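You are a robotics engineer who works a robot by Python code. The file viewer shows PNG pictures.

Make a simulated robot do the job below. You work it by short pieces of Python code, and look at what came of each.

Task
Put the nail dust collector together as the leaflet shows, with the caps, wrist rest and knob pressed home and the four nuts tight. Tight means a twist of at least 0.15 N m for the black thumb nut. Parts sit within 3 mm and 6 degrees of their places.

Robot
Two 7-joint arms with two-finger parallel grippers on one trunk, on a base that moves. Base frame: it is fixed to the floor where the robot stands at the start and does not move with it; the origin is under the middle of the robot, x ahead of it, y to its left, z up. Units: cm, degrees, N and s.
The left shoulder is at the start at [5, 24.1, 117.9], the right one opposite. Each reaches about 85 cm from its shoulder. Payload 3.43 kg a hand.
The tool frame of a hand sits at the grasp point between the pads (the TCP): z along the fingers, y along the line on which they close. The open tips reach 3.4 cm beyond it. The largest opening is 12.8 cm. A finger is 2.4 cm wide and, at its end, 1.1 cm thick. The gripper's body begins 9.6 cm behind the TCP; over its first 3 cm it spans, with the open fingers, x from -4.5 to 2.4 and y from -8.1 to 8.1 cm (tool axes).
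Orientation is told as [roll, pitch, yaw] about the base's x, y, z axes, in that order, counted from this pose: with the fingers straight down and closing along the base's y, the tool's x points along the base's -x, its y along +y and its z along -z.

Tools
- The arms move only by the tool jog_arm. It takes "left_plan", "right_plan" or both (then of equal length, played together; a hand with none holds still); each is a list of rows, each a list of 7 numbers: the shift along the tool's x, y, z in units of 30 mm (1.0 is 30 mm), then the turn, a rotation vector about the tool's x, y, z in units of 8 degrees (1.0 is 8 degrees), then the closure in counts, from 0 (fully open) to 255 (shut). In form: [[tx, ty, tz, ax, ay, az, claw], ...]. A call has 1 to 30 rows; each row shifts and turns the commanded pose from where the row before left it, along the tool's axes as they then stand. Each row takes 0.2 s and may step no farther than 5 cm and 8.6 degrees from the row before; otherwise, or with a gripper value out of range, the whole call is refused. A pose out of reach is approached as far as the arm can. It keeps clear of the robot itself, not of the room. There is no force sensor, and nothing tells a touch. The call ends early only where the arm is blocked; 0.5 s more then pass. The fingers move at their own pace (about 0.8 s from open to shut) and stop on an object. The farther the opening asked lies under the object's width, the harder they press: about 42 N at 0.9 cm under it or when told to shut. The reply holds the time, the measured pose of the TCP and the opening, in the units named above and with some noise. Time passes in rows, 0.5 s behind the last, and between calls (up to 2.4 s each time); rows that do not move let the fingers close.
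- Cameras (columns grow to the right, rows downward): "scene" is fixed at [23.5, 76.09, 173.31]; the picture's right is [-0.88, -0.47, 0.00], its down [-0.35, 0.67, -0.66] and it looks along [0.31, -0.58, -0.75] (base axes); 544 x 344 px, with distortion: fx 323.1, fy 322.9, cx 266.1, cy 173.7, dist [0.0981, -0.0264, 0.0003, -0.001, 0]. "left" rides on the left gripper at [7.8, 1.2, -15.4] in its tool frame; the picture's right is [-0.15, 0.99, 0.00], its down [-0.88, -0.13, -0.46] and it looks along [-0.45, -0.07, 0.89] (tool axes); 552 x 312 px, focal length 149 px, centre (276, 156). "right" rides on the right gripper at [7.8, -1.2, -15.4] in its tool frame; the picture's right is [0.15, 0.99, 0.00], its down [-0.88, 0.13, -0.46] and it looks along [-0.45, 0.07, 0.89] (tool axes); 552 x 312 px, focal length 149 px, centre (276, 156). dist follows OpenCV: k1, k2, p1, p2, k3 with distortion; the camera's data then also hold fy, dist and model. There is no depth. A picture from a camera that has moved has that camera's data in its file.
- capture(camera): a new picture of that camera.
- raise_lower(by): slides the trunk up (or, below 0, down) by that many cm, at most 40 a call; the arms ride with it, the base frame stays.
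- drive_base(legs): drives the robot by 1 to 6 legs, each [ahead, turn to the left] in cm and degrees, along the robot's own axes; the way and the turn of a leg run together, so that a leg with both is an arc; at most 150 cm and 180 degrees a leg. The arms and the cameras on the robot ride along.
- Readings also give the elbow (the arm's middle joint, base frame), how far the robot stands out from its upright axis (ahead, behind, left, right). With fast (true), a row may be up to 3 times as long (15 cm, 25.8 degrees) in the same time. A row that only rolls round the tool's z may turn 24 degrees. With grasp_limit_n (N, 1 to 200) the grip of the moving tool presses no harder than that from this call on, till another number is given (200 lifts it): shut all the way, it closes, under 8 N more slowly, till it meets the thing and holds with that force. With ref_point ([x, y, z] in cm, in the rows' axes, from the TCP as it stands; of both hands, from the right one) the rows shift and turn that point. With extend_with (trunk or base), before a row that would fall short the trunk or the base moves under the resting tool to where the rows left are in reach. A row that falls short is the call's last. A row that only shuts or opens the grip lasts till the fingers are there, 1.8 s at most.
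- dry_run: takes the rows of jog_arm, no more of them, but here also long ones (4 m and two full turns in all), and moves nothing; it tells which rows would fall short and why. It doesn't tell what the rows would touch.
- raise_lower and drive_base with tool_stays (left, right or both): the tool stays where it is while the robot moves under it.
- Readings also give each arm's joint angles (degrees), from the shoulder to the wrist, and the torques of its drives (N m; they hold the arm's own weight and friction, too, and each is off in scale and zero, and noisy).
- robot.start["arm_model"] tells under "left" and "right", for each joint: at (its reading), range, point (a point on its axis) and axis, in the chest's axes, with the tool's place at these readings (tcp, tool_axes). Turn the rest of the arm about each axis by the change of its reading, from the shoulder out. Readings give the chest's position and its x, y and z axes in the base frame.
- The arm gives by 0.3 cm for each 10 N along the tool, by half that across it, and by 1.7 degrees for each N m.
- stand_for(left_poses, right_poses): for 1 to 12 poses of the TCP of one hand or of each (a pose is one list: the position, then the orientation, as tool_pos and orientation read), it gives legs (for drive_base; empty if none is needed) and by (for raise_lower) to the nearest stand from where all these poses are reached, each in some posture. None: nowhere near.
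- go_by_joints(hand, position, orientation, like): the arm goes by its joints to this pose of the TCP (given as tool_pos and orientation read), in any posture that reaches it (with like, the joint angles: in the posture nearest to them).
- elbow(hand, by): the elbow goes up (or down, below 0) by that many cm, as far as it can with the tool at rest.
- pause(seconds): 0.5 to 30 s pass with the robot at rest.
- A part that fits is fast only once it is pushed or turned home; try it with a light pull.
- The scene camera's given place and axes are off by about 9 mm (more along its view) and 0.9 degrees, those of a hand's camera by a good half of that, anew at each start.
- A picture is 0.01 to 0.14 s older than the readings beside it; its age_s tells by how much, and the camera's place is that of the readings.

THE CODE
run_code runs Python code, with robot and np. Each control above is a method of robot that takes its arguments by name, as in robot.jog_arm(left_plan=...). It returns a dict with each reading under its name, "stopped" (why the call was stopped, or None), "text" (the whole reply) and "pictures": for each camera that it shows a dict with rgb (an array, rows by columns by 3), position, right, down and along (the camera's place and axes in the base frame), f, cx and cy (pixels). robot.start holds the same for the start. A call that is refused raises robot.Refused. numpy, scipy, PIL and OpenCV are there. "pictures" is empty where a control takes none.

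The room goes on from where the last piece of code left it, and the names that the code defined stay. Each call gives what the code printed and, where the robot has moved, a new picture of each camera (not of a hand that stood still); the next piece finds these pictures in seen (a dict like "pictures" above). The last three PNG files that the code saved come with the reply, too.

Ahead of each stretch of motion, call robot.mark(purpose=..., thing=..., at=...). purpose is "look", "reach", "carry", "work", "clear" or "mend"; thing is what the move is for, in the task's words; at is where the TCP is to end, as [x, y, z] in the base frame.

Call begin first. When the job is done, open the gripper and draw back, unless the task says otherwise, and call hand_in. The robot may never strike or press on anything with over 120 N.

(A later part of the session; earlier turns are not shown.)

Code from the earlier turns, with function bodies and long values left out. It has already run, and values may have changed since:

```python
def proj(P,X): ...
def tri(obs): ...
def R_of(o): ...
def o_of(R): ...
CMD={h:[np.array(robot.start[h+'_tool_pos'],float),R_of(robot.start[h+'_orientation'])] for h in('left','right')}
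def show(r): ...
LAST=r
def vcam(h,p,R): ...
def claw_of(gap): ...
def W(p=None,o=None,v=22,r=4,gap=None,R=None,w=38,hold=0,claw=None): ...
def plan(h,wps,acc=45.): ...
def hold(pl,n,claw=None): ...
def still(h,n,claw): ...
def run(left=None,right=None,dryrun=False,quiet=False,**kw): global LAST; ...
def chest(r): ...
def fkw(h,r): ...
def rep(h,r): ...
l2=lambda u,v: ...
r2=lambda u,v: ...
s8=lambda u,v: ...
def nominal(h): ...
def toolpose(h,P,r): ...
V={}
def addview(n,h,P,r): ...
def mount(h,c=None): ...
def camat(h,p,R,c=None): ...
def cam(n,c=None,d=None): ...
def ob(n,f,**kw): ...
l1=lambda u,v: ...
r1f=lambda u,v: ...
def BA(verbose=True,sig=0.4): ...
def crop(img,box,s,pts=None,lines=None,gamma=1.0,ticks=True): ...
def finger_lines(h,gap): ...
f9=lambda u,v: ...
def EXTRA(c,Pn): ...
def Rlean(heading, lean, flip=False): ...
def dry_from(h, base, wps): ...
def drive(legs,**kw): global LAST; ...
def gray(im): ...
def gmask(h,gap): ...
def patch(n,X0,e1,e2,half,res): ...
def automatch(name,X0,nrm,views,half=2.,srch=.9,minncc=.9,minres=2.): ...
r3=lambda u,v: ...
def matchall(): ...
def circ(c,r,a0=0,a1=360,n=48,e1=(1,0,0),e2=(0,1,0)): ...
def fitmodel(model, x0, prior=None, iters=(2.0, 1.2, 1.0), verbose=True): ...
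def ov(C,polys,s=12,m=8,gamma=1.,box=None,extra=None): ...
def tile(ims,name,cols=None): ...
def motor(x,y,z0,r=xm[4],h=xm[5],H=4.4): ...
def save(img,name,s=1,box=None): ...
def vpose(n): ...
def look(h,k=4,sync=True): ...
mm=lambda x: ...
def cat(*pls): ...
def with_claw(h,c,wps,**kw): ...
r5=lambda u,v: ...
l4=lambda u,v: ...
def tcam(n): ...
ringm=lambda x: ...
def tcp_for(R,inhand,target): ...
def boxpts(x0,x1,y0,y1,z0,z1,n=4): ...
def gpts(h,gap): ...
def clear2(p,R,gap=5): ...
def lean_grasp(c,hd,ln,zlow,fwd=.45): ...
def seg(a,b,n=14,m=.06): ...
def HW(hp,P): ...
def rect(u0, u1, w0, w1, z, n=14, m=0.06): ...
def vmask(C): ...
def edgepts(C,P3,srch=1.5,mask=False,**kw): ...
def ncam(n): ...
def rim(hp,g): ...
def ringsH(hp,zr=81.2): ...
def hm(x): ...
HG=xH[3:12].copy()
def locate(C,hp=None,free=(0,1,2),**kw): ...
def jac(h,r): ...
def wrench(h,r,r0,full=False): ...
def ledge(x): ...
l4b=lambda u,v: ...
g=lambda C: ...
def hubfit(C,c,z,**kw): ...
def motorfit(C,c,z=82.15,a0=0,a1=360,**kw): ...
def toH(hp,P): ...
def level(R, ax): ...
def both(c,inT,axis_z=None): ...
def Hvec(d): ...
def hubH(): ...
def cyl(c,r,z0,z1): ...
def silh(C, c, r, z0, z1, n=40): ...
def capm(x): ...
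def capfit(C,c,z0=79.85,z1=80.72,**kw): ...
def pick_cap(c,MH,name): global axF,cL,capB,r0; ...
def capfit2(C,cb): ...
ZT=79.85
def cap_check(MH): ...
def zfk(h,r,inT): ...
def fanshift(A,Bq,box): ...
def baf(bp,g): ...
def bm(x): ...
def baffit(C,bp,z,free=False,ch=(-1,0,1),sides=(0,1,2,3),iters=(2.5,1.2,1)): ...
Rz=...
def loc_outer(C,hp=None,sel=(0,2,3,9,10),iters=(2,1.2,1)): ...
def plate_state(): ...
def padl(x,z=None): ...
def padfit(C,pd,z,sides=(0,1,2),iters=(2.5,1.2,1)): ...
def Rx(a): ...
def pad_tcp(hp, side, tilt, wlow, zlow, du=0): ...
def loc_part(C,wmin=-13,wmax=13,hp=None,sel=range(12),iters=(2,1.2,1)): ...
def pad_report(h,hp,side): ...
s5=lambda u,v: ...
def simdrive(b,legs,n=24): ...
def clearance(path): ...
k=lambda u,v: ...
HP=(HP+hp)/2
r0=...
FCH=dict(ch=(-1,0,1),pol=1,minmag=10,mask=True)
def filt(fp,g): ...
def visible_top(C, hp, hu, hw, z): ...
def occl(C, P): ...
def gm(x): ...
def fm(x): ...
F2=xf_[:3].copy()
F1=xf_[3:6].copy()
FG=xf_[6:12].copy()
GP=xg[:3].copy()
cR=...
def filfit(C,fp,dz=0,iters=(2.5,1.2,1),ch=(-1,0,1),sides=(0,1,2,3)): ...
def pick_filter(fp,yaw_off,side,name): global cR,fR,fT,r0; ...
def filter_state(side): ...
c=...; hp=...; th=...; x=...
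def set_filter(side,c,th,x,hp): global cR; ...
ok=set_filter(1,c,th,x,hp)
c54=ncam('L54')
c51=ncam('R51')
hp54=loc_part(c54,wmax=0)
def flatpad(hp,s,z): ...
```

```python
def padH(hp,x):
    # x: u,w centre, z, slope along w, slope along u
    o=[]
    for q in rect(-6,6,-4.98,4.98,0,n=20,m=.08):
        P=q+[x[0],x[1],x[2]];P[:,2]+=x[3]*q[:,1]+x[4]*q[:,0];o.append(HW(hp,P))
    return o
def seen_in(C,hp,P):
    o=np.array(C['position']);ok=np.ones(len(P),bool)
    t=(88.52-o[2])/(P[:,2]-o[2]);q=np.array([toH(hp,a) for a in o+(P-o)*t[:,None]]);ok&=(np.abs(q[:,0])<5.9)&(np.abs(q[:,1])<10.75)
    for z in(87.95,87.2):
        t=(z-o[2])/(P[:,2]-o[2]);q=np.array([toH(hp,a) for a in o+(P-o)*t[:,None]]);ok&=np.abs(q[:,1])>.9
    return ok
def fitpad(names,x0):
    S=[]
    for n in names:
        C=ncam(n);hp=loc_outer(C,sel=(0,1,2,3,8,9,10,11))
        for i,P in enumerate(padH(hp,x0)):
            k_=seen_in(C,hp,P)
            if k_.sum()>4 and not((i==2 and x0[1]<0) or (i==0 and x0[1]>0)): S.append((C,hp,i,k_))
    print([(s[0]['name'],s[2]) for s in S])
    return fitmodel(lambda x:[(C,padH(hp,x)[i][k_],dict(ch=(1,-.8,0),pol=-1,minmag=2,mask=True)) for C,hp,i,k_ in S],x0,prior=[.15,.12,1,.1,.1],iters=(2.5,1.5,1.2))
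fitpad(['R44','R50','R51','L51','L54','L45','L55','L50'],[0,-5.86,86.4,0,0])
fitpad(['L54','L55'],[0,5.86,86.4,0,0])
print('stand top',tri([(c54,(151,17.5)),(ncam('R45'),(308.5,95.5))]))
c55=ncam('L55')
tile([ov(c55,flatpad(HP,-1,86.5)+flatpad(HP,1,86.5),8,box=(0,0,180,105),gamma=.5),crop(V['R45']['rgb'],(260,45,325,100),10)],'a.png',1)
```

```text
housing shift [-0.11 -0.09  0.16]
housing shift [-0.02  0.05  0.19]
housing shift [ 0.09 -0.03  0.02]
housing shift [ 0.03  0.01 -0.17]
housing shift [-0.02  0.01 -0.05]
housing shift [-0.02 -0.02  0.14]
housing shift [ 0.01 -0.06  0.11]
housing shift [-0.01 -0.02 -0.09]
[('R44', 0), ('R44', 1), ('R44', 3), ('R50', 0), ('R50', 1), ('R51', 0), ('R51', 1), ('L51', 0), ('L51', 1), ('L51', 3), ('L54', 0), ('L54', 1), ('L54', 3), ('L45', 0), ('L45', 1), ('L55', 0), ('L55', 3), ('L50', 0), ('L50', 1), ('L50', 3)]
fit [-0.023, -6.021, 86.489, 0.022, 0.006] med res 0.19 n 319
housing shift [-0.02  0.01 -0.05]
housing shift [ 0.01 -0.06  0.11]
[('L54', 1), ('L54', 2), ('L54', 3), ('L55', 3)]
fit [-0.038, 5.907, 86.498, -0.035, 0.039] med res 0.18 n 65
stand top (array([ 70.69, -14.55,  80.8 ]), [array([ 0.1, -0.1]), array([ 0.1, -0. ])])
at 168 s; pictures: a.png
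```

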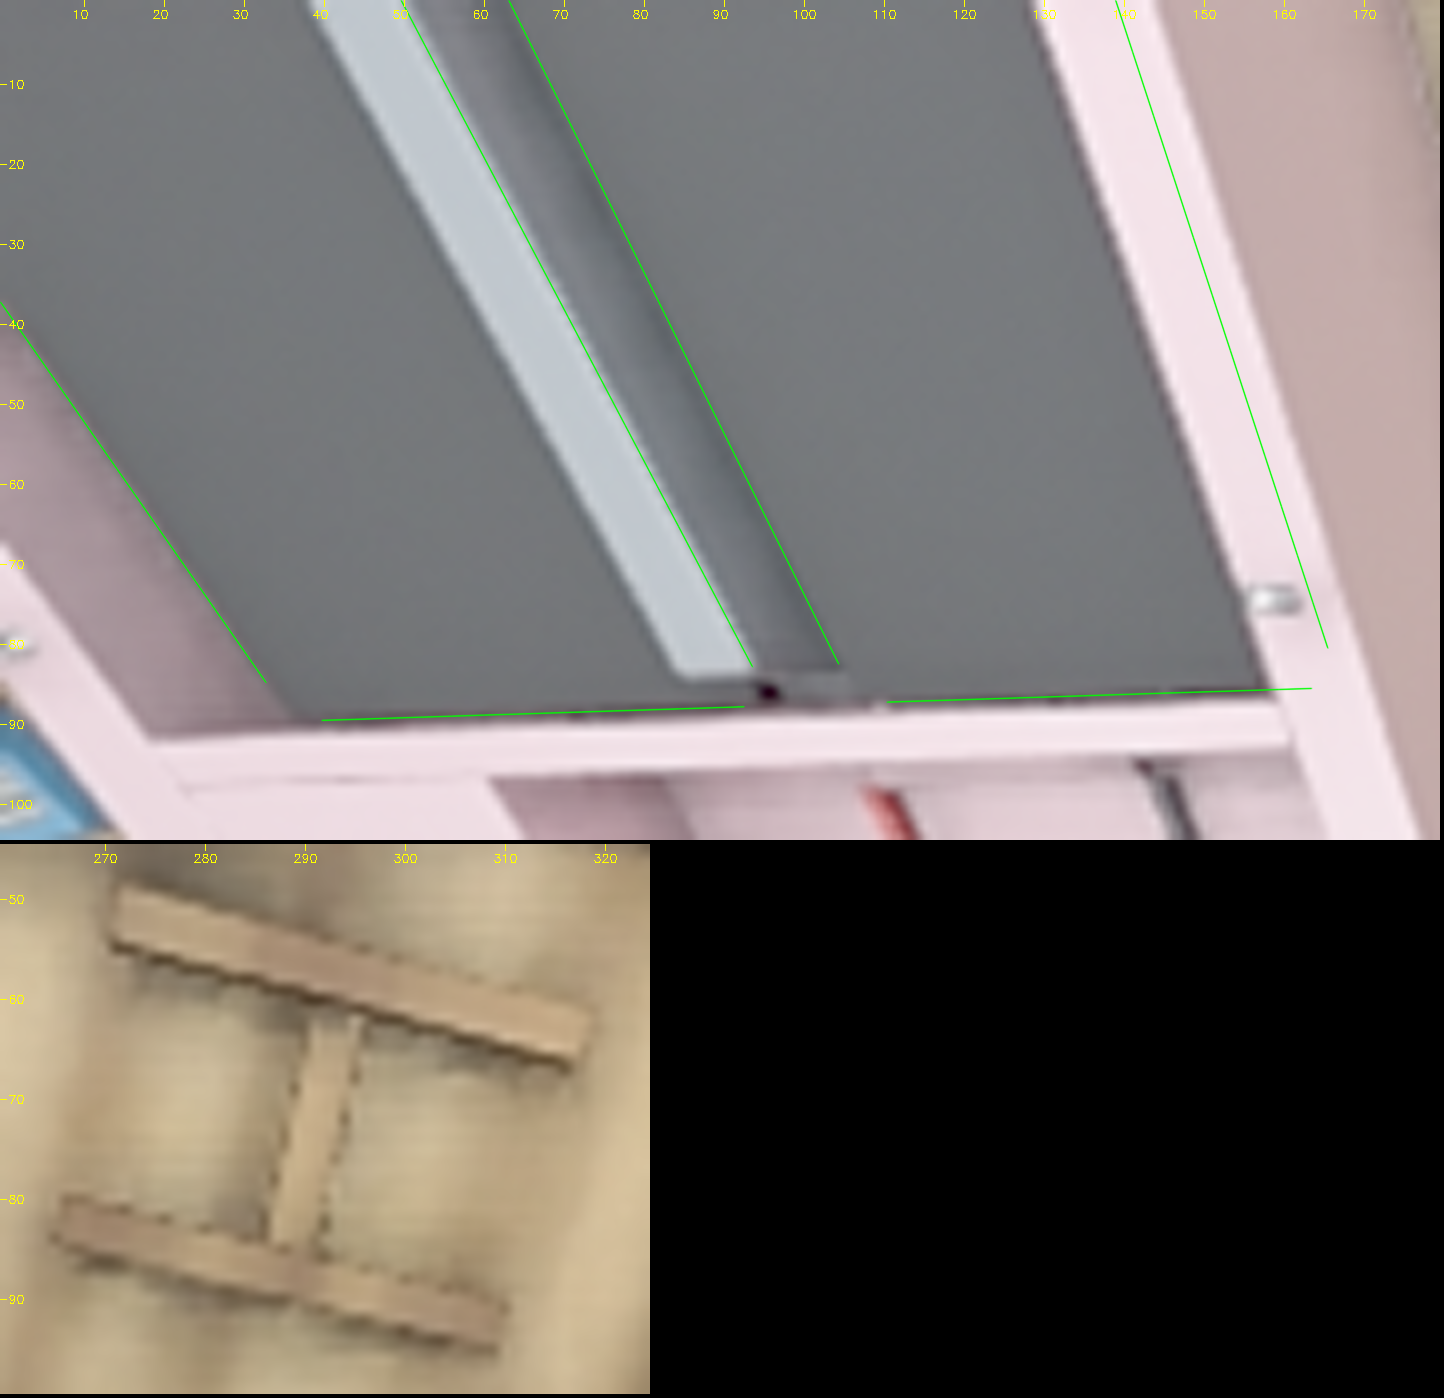

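```python
TH=.62;p,R=vpose('R51');CMD['right'][0]=CMD['right'][0].copy()
robot.mark(purpose='clear',thing='first filter',at=list(p+[0,0,6]))
r=run(right=([(CMD['right'][0]+[0,0,.35],CMD['right'][1])]*2,[claw_of(3.2)]*2),quiet=True);cA=look('right')
robot.mark(purpose='reach',thing='second filter',at=[F1[0],F1[1],84.2])
p,R=CMD['right']
pr=plan('right',[W(p+[0,0,5.5],v=12,r=3),W([F1[0],F1[1],96],[0,0,F1[2]],v=22,r=5),W([F1[0],F1[1],86.5],v=10)])
d=run(right=pr,dryrun=True)
if 'every row' in d['text']:
    r=run(right=pr);cR=look('right');x=filfit(cR,F1)
    if pick_filter(x,0,-1,'second filter'):
        c,th,x,hp=filter_state(-1)
        save(ov(cR,filt(x,FG+np.array([0,0,1,0,0,1])*(c[2]-ZT))[0],6,box=(200,70,450,215),extra=[q for q,o in rim(hp,HG)]),'a.png')
```

```text
view R52
17 rows; every row is in reach
right t 172.3 cmd [ 53.49 -22.79  86.5 ] [0.  0.  5.2] | meas-cmd [ 0.04 -0.14  0.01] [-0.2, -0.3, 5.5] | fk-cmd [-0.12 -0.11  0.08] [-0.3 -0.1  5.5] gap 3.21
   q [85.5, 54.8, -100.1, 118.7, -99.3, 79.4, -129.6] tq [10.39, 1.03, 6.08, 0.99, -0.08, 0.06, 0.13] elbow [35.15, -46.2, 116.02] chest [18.78, 5.59, 117.97]
view R53
fit [53.605, -22.678, 5.393] med res 0.09 n 49
right t 173.4 cmd [ 53.61 -22.68  84.2 ] [0.  0.  5.4] | meas-cmd [0.16 0.09 0.  ] [0.1, 0.1, 5.5] | fk-cmd [0.14 0.11 0.09] [0.1 0.1 5.6] gap 3.21
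   q [82.8, 53.3, -101.1, 116.4, -101.5, 76.9, -129.9] tq [10.6, 0.84, 6.05, 1.11, -0.07, 0.05, 0.13] elbow [35.97, -45.39, 115.17] chest [18.78, 5.59, 117.97]
force [ 0.05 -0.11 -0.38]
view R54
fit [53.579, -22.641, 5.452] med res 0.11 n 48
filter in tool [ 0.16 -0.09  3.63] -0.060568048626583604
right t 174.3 cmd [ 53.58 -22.64  84.2 ] [0.  0.  5.5] | meas-cmd [ 0.06 -0.25  0.04] [0.1, 0.0, 5.4] | fk-cmd [ 0.   -0.01  0.07] [ 0.1 -0.   5.5] gap 0.65
   q [82.7, 53.7, -101.1, 116.8, -101.7, 76.8, -129.8] tq [10.79, 0.95, 5.92, 1.17, -0.02, 0.11, 0.04] elbow [35.69, -45.69, 115.06] chest [18.78, 5.59, 117.97]
view R55
fit [53.611, -22.687, 5.685] med res 0.02 n 47
[-0.04  0.01  4.4 ]
17 rows; every row is in reach
right t 178.2 cmd [53.02  4.57 93.52] [ 0.1  0.  -6.6] | meas-cmd [ 0.01  0.2  -0.02] [-0.1, 0.1, -6.5] | fk-cmd [-0.    0.05 -0.02] [-0.2  0.1 -6.7] gap 0.65
   q [94.4, 5.7, -95.2, 103.6, -86.7, 84.5, -84.9] tq [11.65, 0.17, 6.43, -0.31, -0.08, 0.0, 0.13] elbow [50.3, -25.23, 119.94] chest [18.75, 5.51, 117.74]
view R56
fit [53.025, 4.686, -6.5] med res 0.05 n 48
housing shift [-0.   -0.06 -0.06]
bottom z 89.11 tilt [0.13 0.21] held [-0.01 -5.71] 0.01 seen [-0.04 -5.71] -0.09
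at 178 s; pictures: scene, right, a.png
```

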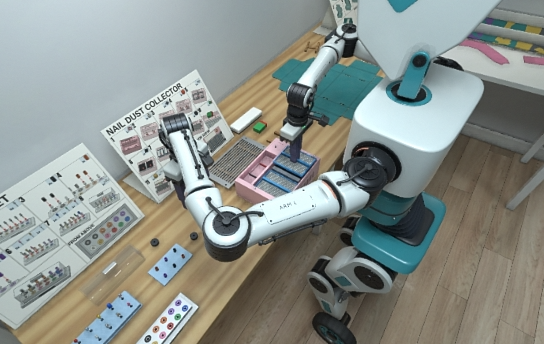

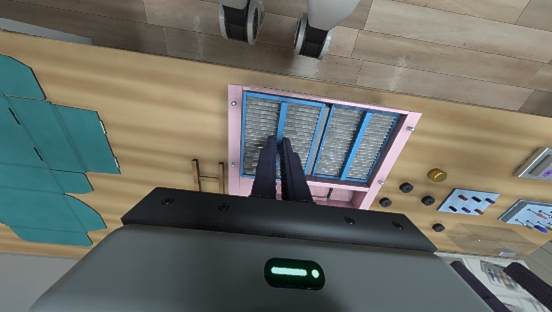

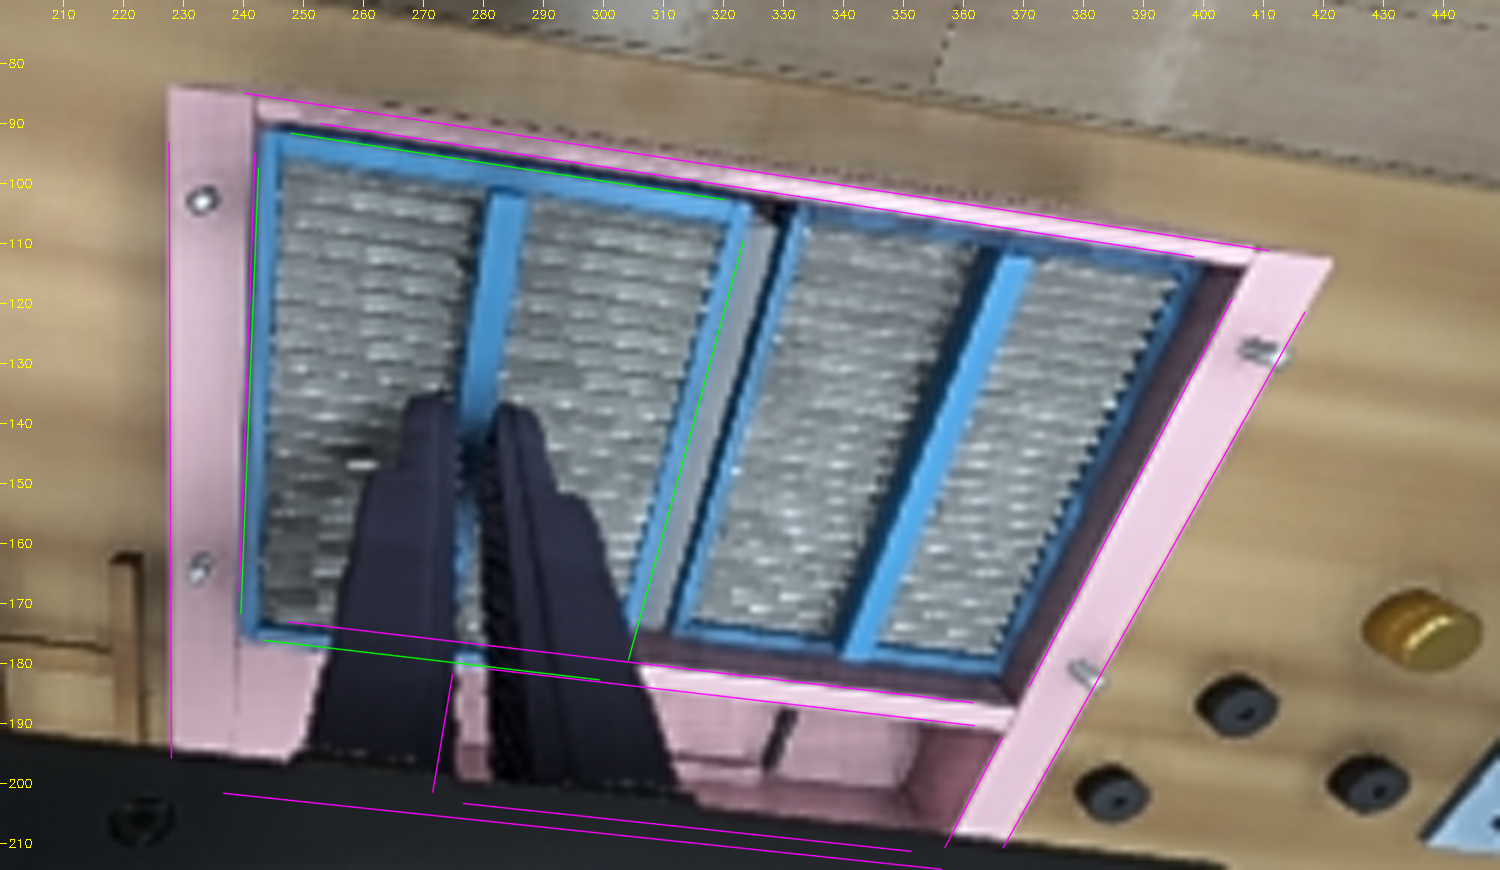

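```python
import inspect
src=inspect.getsource(set_filter).replace('86.15-c[2]','86.45-c[2]').replace('z[2]<86.45','z[2]<86.8')
exec(src)
robot.mark(purpose='carry',thing='second filter',at=[53.0,4.5,90.9])
ok=set_filter(-1,c,th,x,hp);print(ok)
save(g(cR),'a.png') if False else None
```

```text
right t 179.1 cmd [53.06  4.5  92.55] [ 0.1  0.  -6.7] | meas-cmd [-0.13  0.02 -0.25] [0.0, -0.3, -6.8] | fk-cmd [-0.13 -0.09 -0.12] [ 0.1 -0.4 -6.7] gap 0.65
   q [93.5, 6.2, -96.3, 104.6, -88.5, 83.3, -84.3] tq [12.02, 0.28, 6.76, 0.02, -0.06, 0.02, 0.11] elbow [50.05, -25.59, 119.43] chest [18.75, 5.51, 117.74]
force [ 0.23  0.13 -1.31] [53.02  4.49 88.04]
right t 180.0 cmd [53.06  4.5  91.95] [ 0.1  0.  -6.7] | meas-cmd [-0.03 -0.07 -0.18] [0.1, -0.3, -6.8] | fk-cmd [-0.13 -0.08 -0.15] [ 0.1 -0.3 -6.7] gap 0.65
   q [92.9, 6.1, -96.9, 104.4, -89.1, 82.8, -84.4] tq [11.93, 0.14, 6.64, 0.12, -0.11, 0.07, 0.13] elbow [50.45, -25.31, 119.13] chest [18.75, 5.51, 117.74]
force [ 0.16  0.26 -0.97] [53.01  4.51 87.42]
right t 180.8 cmd [53.06  4.5  90.85] [ 0.1  0.  -6.7] | meas-cmd [0.01 0.1  0.15] [0.1, -0.1, -6.6] | fk-cmd [ 0.   -0.12  0.08] [ 0.1 -0.1 -6.7] gap 0.65
   q [92.0, 6.0, -97.7, 103.8, -89.9, 82.2, -84.8] tq [10.03, -0.48, 5.19, 0.08, -0.13, -0.03, 0.05] elbow [50.21, -25.18, 118.43] chest [18.73, 5.51, 117.75]
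force [ 0.17 -0.4   4.79] [53.12  4.46 86.54]
view R57
True
at 181 s; pictures: scene, right
```

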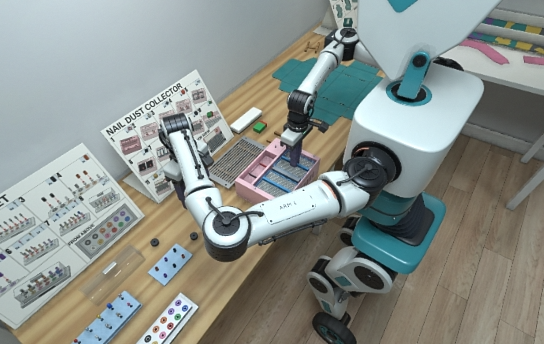

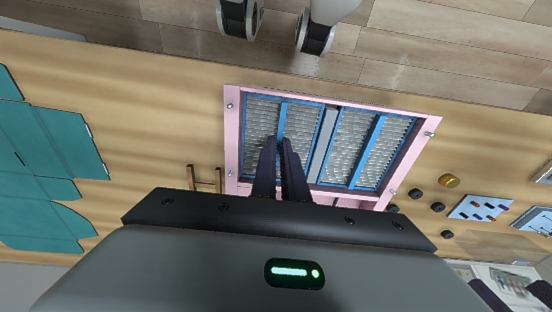

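```python
print(list(V.keys()))
print(GP)
Gc=np.array([76.0,7.89,81.3])
res=[]
for n in V:
    try:
        C=cam(n)
        u=proj(C,Gc[None])[0]
        res.append((n,np.round(u),round(float(np.linalg.norm(C['position']-Gc)),1) if 'position' in C else None))
    except Exception as e: res.append((n,str(e)))
print(C.keys())
for r_ in res: print(r_)
```

```text
['S0', 'L0', 'R0', 'L1', 'R1', 'L2', 'R2', 'L3', 'R3', 'R4', 'L4', 'R5', 'R6', 'R7', 'R8', 'R9', 'R10', 'R11', 'R12', 'R13', 'R14', 'L5', 'R15', 'L6', 'L7', 'R16', 'L8', 'R17', 'L9', 'R18', 'L10', 'R19', 'L11', 'R20', 'L12', 'R21', 'L13', 'L14', 'L15', 'R22', 'L16', 'L17', 'L18', 'R23', 'L19', 'R24', 'L20', 'L21', 'L22', 'R25', 'L23', 'R26', 'L24', 'R27', 'L25', 'R28', 'L26', 'R29', 'L27', 'L28', 'R30', 'L29', 'L30', 'L31', 'R31', 'L32', 'L33', 'R32', 'L34', 'R33', 'L35', 'L36', 'R34', 'L37', 'L38', 'L39', 'R35', 'L40', 'R36', 'L41', 'R37', 'L42', 'R38', 'R39', 'R40', 'R41', 'L43', 'R42', 'L44', 'R43', 'R44', 'L45', 'R45', 'L46', 'S3', 'L47', 'L48', 'L49', 'L50', 'R46', 'L51', 'L52', 'L53', 'L54', 'L55', 'R47', 'R48', 'R49', 'R50', 'R51', 'R52', 'R53', 'R54', 'R55', 'R56', 'R57']
[76.03  7.89 -6.33]
dict_keys(['position', 'right', 'down', 'along', 'f', 'cx', 'cy', 'rgb'])
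('S0', np.float64(237.0), 126.9)
('L0', np.float64(273.0), 66.6)
('R0', np.float64(298.0), 77.5)
('L1', np.float64(263.0), 52.8)
('R1', np.float64(307.0), 64.2)
('L2', np.float64(253.0), 42.4)
('R2', np.float64(403.0), 53.7)
('L3', np.float64(56.0), 26.3)
('R3', np.float64(618.0), 46.6)
('R4', np.float64(2532.0), 42.4)
('L4', np.float64(354.0), 47.0)
('R5', np.float64(395.0), 38.0)
('R6', np.float64(443.0), 31.2)
('R7', np.float64(456.0), 30.4)
('R8', np.float64(456.0), 30.4)
('R9', np.float64(79.0), 38.6)
('R10', np.float64(6.0), 35.2)
('R11', np.float64(6.0), 35.6)
('R12', np.float64(376.0), 38.1)
('R13', np.float64(414.0), 32.6)
('R14', np.float64(424.0), 31.6)
('L5', np.float64(375.0), 43.3)
('R15', np.float64(330.0), 41.4)
('L6', np.float64(375.0), 43.3)
('L7', np.float64(391.0), 37.5)
('R16', np.float64(330.0), 41.3)
('L8', np.float64(421.0), 33.5)
('R17', np.float64(330.0), 41.3)
('L9', np.float64(420.0), 33.4)
('R18', np.float64(330.0), 41.3)
('L10', np.float64(424.0), 32.9)
('R19', np.float64(330.0), 41.3)
('L11', np.float64(439.0), 31.3)
('R20', np.float64(330.0), 41.4)
('L12', np.float64(329.0), 58.0)
('R21', np.float64(330.0), 41.4)
('L13', np.float64(335.0), 56.4)
('L14', np.float64(335.0), 56.3)
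('L15', np.float64(384.0), 35.9)
('R22', np.float64(330.0), 41.4)
('L16', np.float64(388.0), 35.4)
('L17', np.float64(391.0), 34.9)
('L18', np.float64(399.0), 33.6)
('R23', np.float64(330.0), 41.4)
('L19', np.float64(345.0), 36.7)
('R24', np.float64(330.0), 41.4)
('L20', np.float64(349.0), 35.4)
('L21', np.float64(350.0), 35.3)
('L22', np.float64(414.0), 34.4)
('R25', np.float64(330.0), 41.4)
('L23', np.float64(429.0), 32.3)
('R26', np.float64(330.0), 41.4)
('L24', np.float64(434.0), 31.8)
('R27', np.float64(330.0), 41.4)
('L25', np.float64(434.0), 31.8)
('R28', np.float64(330.0), 41.4)
('L26', np.float64(431.0), 32.0)
('R29', np.float64(330.0), 41.4)
('L27', np.float64(435.0), 31.7)
('L28', np.float64(311.0), 33.4)
('R30', np.float64(330.0), 41.3)
('L29', np.float64(316.0), 32.2)
('L30', np.float64(315.0), 32.0)
('L31', np.float64(389.0), 34.9)
('R31', np.float64(330.0), 41.4)
('L32', np.float64(391.0), 34.8)
('L33', np.float64(393.0), 34.2)
('R32', np.float64(330.0), 41.5)
('L34', np.float64(394.0), 34.4)
('R33', np.float64(330.0), 41.4)
('L35', np.float64(395.0), 34.3)
('L36', np.float64(104.0), 35.3)
('R34', np.float64(330.0), 41.4)
('L37', np.float64(72.0), 32.8)
('L38', np.float64(72.0), 32.9)
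('L39', np.float64(287.0), 40.4)
('R35', np.float64(330.0), 41.4)
('L40', np.float64(288.0), 39.6)
('R36', np.float64(330.0), 41.4)
('L41', np.float64(290.0), 38.0)
('R37', np.float64(330.0), 41.5)
('L42', np.float64(182.0), 49.5)
('R38', np.float64(378.0), 23.2)
('R39', np.float64(390.0), 22.1)
('R40', np.float64(391.0), 22.2)
('R41', np.float64(379.0), 38.9)
('L43', np.float64(182.0), 49.5)
('R42', np.float64(383.0), 38.1)
('L44', np.float64(182.0), 49.6)
('R43', np.float64(390.0), 36.9)
('R44', np.float64(391.0), 36.9)
('L45', np.float64(182.0), 49.6)
('R45', np.float64(372.0), 42.9)
('L46', np.float64(-120.0), 101.2)
('S3', np.float64(237.0), 126.9)
('L47', np.float64(899.0), 97.3)
('L48', np.float64(959.0), 96.6)
('L49', np.float64(958.0), 96.7)
('L50', np.float64(161.0), 40.2)
('R46', np.float64(443.0), 51.7)
('L51', np.float64(171.0), 38.5)
('L52', np.float64(161.0), 37.0)
('L53', np.float64(159.0), 36.4)
('L54', np.float64(159.0), 36.2)
('L55', np.float64(161.0), 46.3)
('R47', np.float64(476.0), 37.4)
('R48', np.float64(646.0), 36.4)
('R49', np.float64(648.0), 36.4)
('R50', np.float64(240.0), 40.9)
('R51', np.float64(239.0), 39.2)
('R52', np.float64(239.0), 39.2)
('R53', np.float64(382.0), 48.9)
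('R54', np.float64(387.0), 47.6)
('R55', np.float64(388.0), 47.8)
('R56', np.float64(287.0), 41.3)
('R57', np.float64(288.0), 39.7)
at 181 s; pictures: none, as the robot has not moved
```

```python
ims=[]
for n in ['L3','R38','L2','L43']:
    C=cam(n)
    P=np.array([HW(GP,[u,w,81.3]) for u,w in [(-6.4,-12.8),(6.4,-12.8),(6.4,12.8),(-6.4,12.8),(-6.4,-12.8)]])
    P=P.reshape(-1,3)
    u=proj(C,P)
    box=(max(0,int(u[:,0].min())-15),max(0,int(u[:,1].min())-15),min(552,int(u[:,0].max())+15),min(312,int(u[:,1].max())+15))
    print(n,box)
    s=max(2,min(8,880//(box[2]-box[0])))
    ims.append(crop(C['rgb'],box,s,gamma=.7))
tile(ims,'a.png',2)
save(crop(cam('S0')['rgb'],(190,90,330,210),10),'b.png')
```

```text
L3 (0, 0, 299, -7)
R38 (274, 0, 552, 150)
L2 (177, 37, 318, 134)
L43 (110, 143, 243, 220)
at 181 s; pictures: a.png, b.png
```

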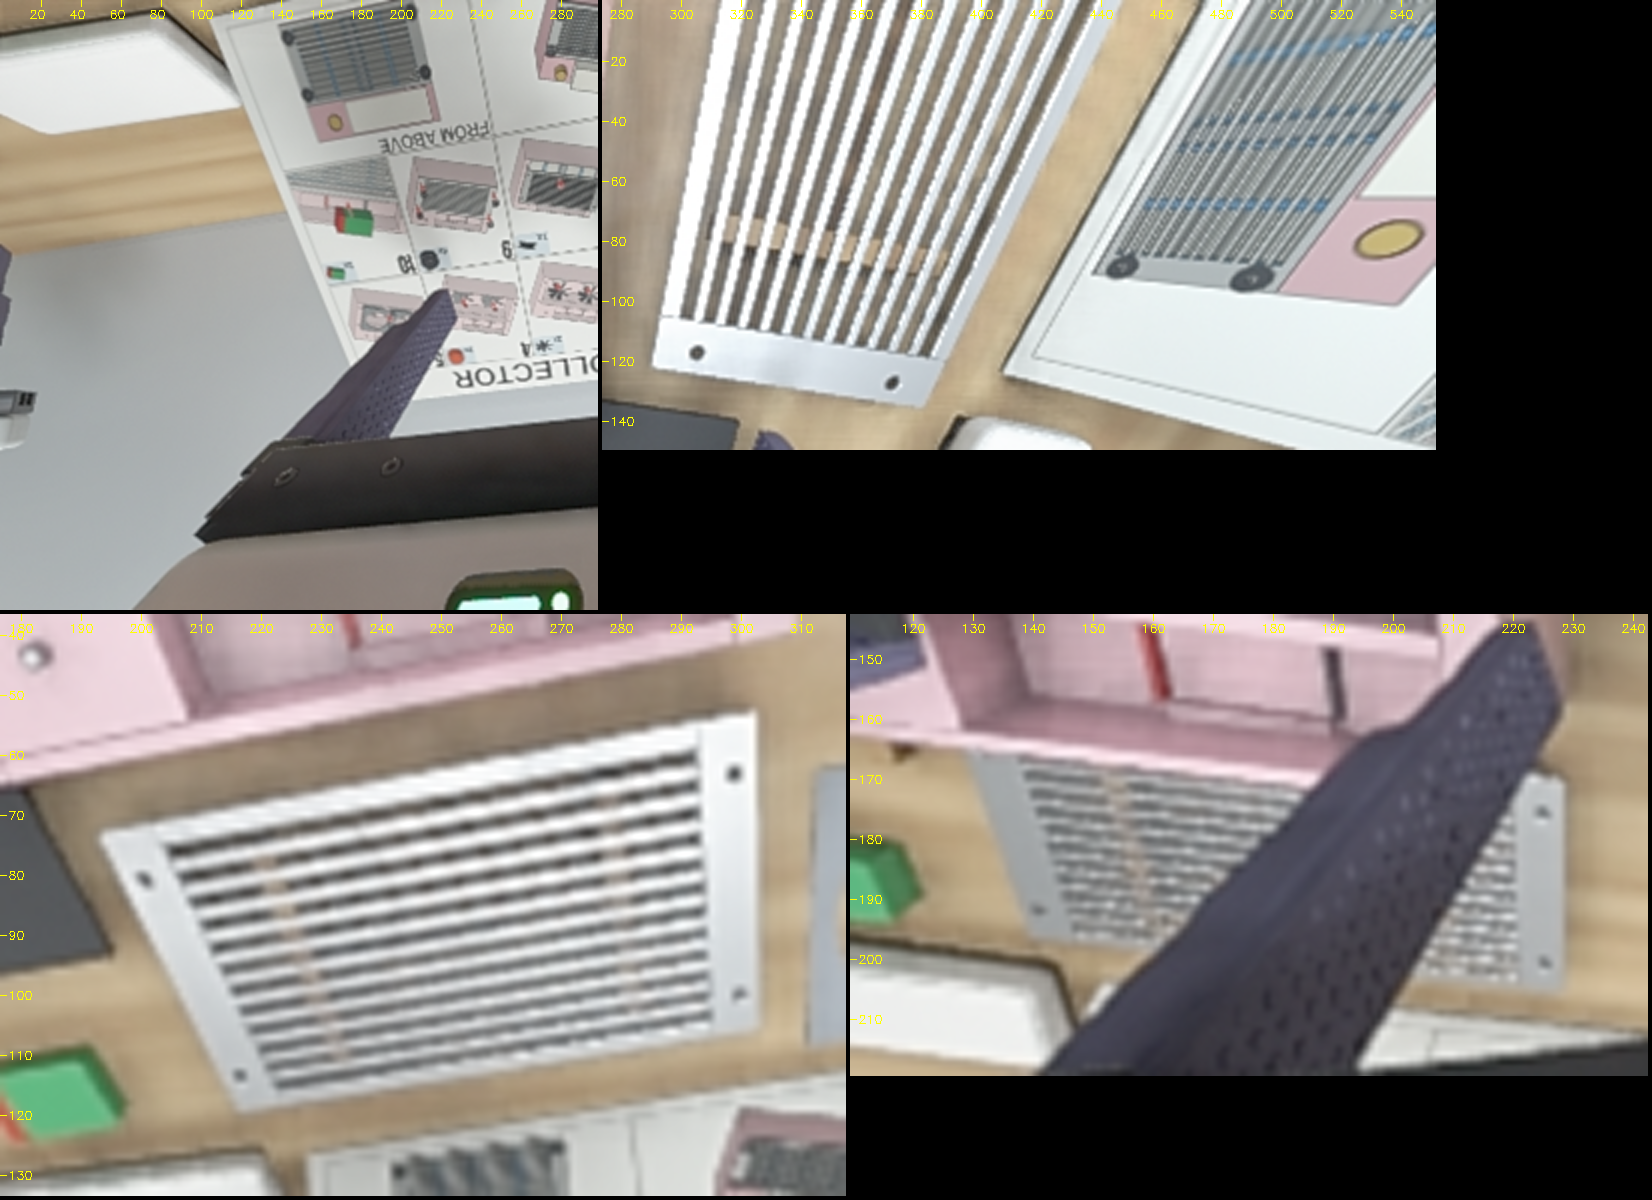

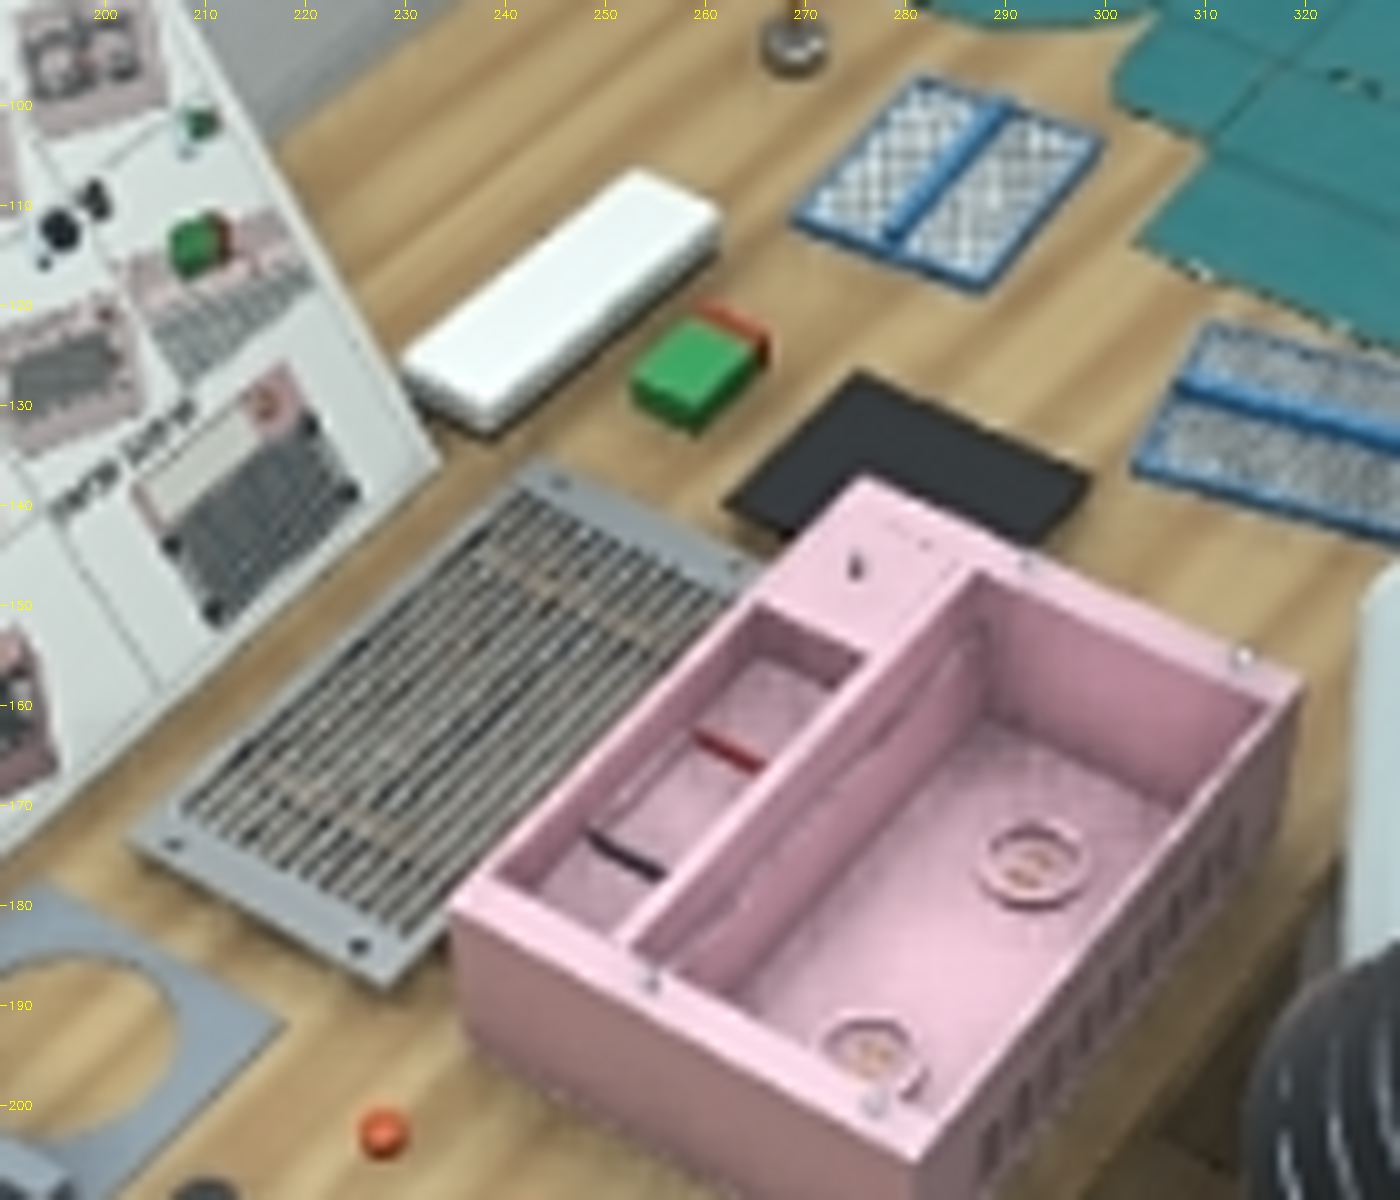

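```python
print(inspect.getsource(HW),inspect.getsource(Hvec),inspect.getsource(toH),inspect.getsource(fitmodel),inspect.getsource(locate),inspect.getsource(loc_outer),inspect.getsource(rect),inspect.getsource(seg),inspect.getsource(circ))
TH=11.;GG=7.5;SG={'left':1,'right':-1};GHL=12.78;GZB=80.85
def gpose(h,gp,zb,out,du=0):
    # TCP pose whose outer pad meets the grille's lower end edge (bottom at zb), 'out' cm outside of it
    s=SG[h];R=R_of([-s*TH,0,gp[2]]);cin=np.array([0,s*GG/2,3.4-.56])
    tgt=np.array(HW(gp,[du,s*(GHL+out),zb])).reshape(3)
    return tcp_for(R,cin,tgt),R
for h in SG:
    p,R=gpose(h,GP,GZB,0);print(h,p,o_of(R),'inner tip',p+R@[0,-SG[h]*GG/2,3.4],'outer tip back',p+R@[0,SG[h]*(GG/2+1.1),3.4])
def wps_all(h):
    p1,R=gpose(h,GP,GZB+2.3,1.0);p2,_=gpose(h,GP,GZB,1.0);p3,_=gpose(h,GP,GZB,-.55);p4,_=gpose(h,GP,92,-.55);p5,_=gpose(h,hp,92,-.55);p6,_=gpose(h,hp,89,-.55)
    return [W(p1+[0,0,11],R=R),W(p1),W(p2),W(p3),W(p4),W(p5),W(p6)]
d=run(left=plan('left',wps_all('left')),right=plan('right',wps_all('right')),dryrun=True)
```

```text
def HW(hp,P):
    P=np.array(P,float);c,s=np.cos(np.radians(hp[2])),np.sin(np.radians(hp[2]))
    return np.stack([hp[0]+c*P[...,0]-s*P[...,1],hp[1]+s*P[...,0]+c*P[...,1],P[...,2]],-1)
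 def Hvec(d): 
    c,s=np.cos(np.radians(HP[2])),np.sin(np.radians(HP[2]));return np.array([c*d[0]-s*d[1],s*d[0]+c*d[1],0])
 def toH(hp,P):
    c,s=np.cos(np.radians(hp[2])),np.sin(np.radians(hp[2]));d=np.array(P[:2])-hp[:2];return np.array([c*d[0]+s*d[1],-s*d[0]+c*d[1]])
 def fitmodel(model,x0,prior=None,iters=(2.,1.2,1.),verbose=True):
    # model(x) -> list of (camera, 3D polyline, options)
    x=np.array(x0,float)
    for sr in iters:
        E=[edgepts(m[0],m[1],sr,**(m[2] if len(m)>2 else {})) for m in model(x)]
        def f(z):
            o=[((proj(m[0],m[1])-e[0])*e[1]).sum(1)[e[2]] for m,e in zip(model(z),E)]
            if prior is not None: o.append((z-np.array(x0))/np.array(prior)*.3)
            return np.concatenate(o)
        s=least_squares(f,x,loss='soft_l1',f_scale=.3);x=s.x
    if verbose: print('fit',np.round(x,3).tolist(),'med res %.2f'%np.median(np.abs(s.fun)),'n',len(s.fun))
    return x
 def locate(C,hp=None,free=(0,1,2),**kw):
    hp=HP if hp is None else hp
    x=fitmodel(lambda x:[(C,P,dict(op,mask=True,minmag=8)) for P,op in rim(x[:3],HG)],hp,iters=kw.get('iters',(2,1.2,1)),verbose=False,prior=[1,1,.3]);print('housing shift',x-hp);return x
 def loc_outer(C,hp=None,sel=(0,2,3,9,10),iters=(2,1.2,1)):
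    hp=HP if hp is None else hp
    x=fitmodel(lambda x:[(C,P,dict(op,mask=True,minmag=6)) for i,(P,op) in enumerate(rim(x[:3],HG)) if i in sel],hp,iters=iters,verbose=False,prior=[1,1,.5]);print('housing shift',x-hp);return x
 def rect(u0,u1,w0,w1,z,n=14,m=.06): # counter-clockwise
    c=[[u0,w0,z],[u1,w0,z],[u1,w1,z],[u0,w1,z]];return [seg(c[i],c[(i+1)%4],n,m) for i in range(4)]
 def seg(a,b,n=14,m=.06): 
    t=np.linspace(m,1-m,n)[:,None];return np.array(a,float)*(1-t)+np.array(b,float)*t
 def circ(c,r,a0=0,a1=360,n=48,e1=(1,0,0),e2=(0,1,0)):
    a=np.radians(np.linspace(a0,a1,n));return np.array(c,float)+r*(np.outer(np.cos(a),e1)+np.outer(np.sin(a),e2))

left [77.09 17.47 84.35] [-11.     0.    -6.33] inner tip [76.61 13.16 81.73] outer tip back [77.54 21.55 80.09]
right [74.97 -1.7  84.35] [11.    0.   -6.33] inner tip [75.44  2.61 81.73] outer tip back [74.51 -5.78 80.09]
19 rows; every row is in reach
at 181 s; pictures: scene
```

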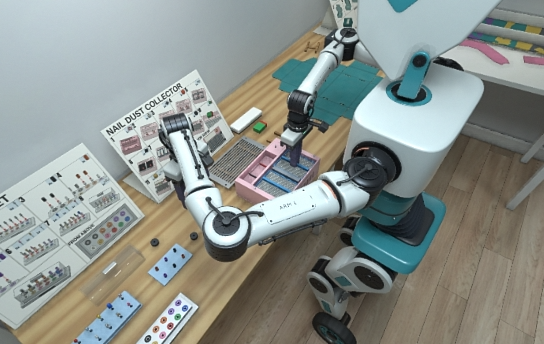

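```python
pR=CMD['right'][0].copy()
robot.mark(purpose='clear',thing='second filter',at=(pR+[0,0,6]).tolist())
r=run(right=hold(with_claw('right',claw_of(3.2),[W(pR+[0,0,.35],v=2)]),1),quiet=True)
print(r['right_finger_gap'])
p1R,RR=gpose('right',GP,GZB+2.3,1.0);p1L,RL=gpose('left',GP,GZB+2.3,1.0)
robot.mark(purpose='reach',thing='grille',at=p1R.tolist())
plR=plan('right',[W(pR+[0,0,7],v=14,r=2.5),W(p1R+[0,0,11.5],R=RR,gap=GG,r=5),W(p1R,v=14)])
plL=plan('left',[W(p1L+[0,2,7],R=RL,gap=GG,r=5,v=13),W(p1L,v=9)])
print(len(plR[0]),len(plL[0]))
r=run(left=plL,right=plR)
cL=look('left');cR=look('right')
def grm(C,x,z=81.34,hu=6.385,hw=GHL):
    return [HW(x,P) for P in rect(-hu,hu,-hw,hw,z)]+[HW(x,circ([u,w,z],.35,n=20)) for u in(-4.5,4.5) for w in(-11.9,11.9)]
tile([ov(C,grm(C,GP),s=4,box=(60,20,500,220),gamma=.8) for C in (cL,cR)],'a.png',1)
```

```text
3.17
13 13
left t 184.6 cmd [77.2  18.46 86.65] [-11.    0.   -6.3] | meas-cmd [-0.18 -0.26  0.06] [-11.1, -0.1, -6.3] | fk-cmd [-0.28 -0.18  0.1 ] [-11.1  -0.1  -6.3] gap 7.48
   q [82.1, 39.5, -91.6, 75.2, 94.6, -75.1, 37.2] tq [15.18, 0.95, 6.31, 0.57, 0.12, 0.12, 0.08] elbow [55.27, 42.43, 114.04] chest [18.75, 5.5, 117.72]
right t 184.6 cmd [74.86 -2.69 86.65] [11.   0.  -6.3] | meas-cmd [ 0.07  0.1  -0.11] [11.0, -0.3, -6.4] | fk-cmd [-0.09  0.09 -0.12] [10.9 -0.2 -6.4] gap 7.49
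   q [82.0, 4.9, -91.7, 53.7, -87.5, 75.4, -135.0] tq [16.62, 0.04, 5.2, 0.77, 0.08, -0.09, 0.13] elbow [50.17, -24.62, 112.91] chest [18.75, 5.5, 117.72]
view L56
view R58
at 185 s; pictures: scene, right, left, a.png
```

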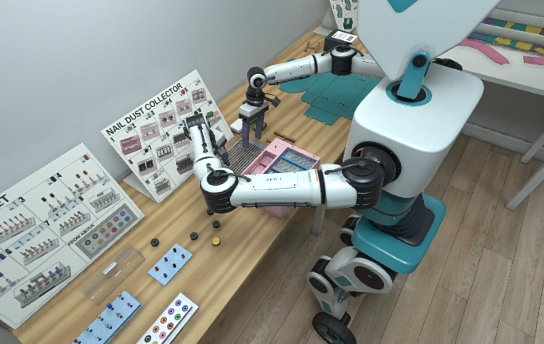

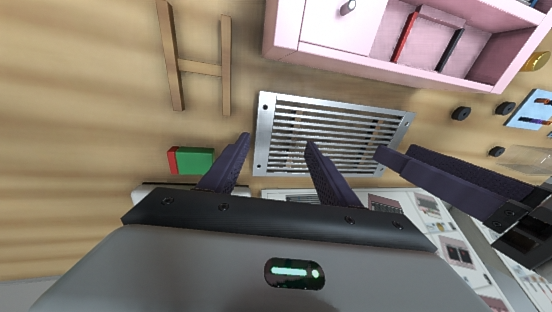

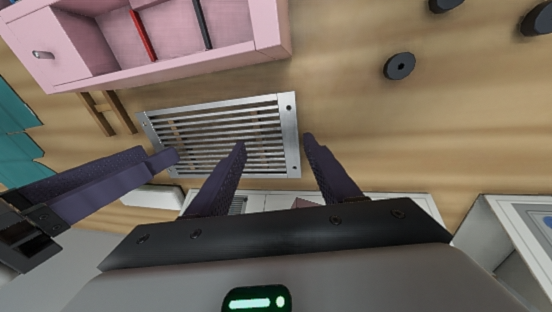

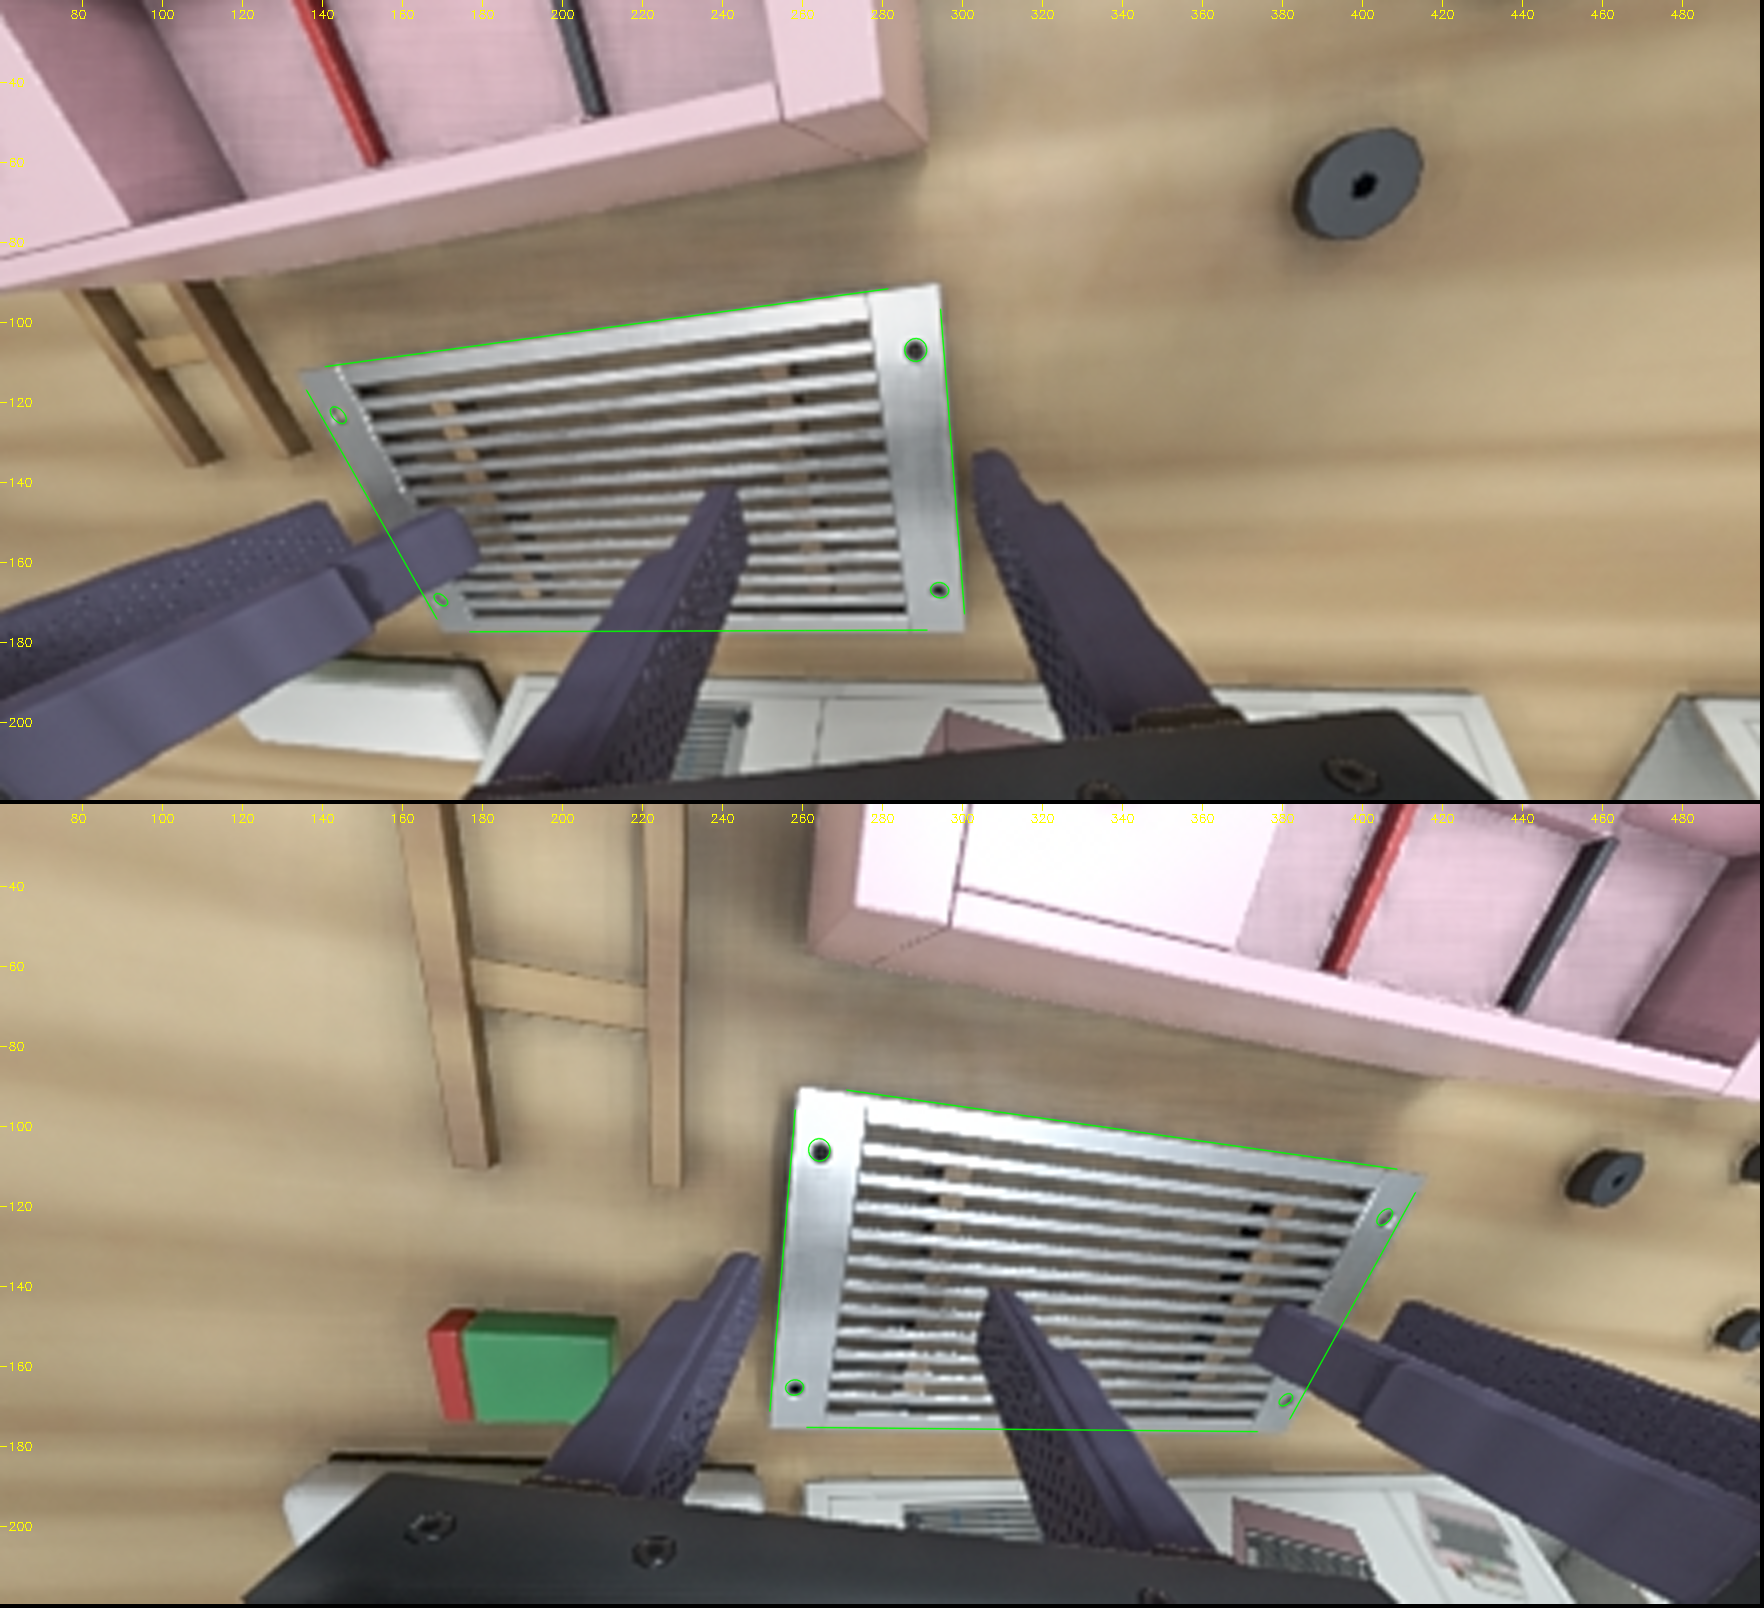

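```python
def grfit(C,x0,z0,h,free=False,verbose=True):
    s=SG[h]
    def model(x):
        z=x[3];hu=6.39;hw=12.79
        L=[]
        # near end edge, front edge and back edge (near parts), near holes
        L.append((C,HW(x,seg([-hu,s*hw,z],[hu,s*hw,z],24,.04)),dict(mask=True,minmag=6)))
        L.append((C,HW(x,seg([-hu,s*hw,z],[-hu,-s*hw,z],30,.02)),dict(mask=True,minmag=6)))
        L.append((C,HW(x,seg([hu,s*hw,z],[hu,s*3,z],14,.04)),dict(mask=True,minmag=6)))
        for u in(-4.5,4.5): L.append((C,HW(x,circ([u,s*11.9,z],x[4],n=16)),dict(mask=True,minmag=6)))
        return L
    return fitmodel(model,list(x0[:3])+[z0,.33],prior=[1,1,1,.5,.1],iters=(1.5,1,1),verbose=verbose)
gL=grfit(cL,GP,81.34,'left');gR=grfit(cR,GP,81.34,'right')
for h,x_ in(('left',gL),('right',gR)):
    p,R=CMD[h];cp=p+R@[0,SG[h]*GG/2,3.4-.56];print(h,'pad in grille frame',toH(x_,cp),cp[2],o_of(R))
tile([ov(cL,grm(cL,gL,gL[3]),s=9,box=(250,80,340,190)),ov(cR,grm(cR,gR,gR[3]),s=9,box=(215,80,305,190))],'a.png')
```

```text
fit [76.091, 7.862, -6.225, 81.359, 0.29] med res 0.10 n 105
fit [76.144, 7.937, -6.362, 81.288, 0.296] med res 0.11 n 105
left pad in grille frame [-0.25 13.6 ] 83.20513599034781 [-11.08  -0.06  -6.29]
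right pad in grille frame [ -0.11 -13.71] 83.02664163009625 [10.93 -0.25 -6.42]
at 185 s; pictures: a.png
```

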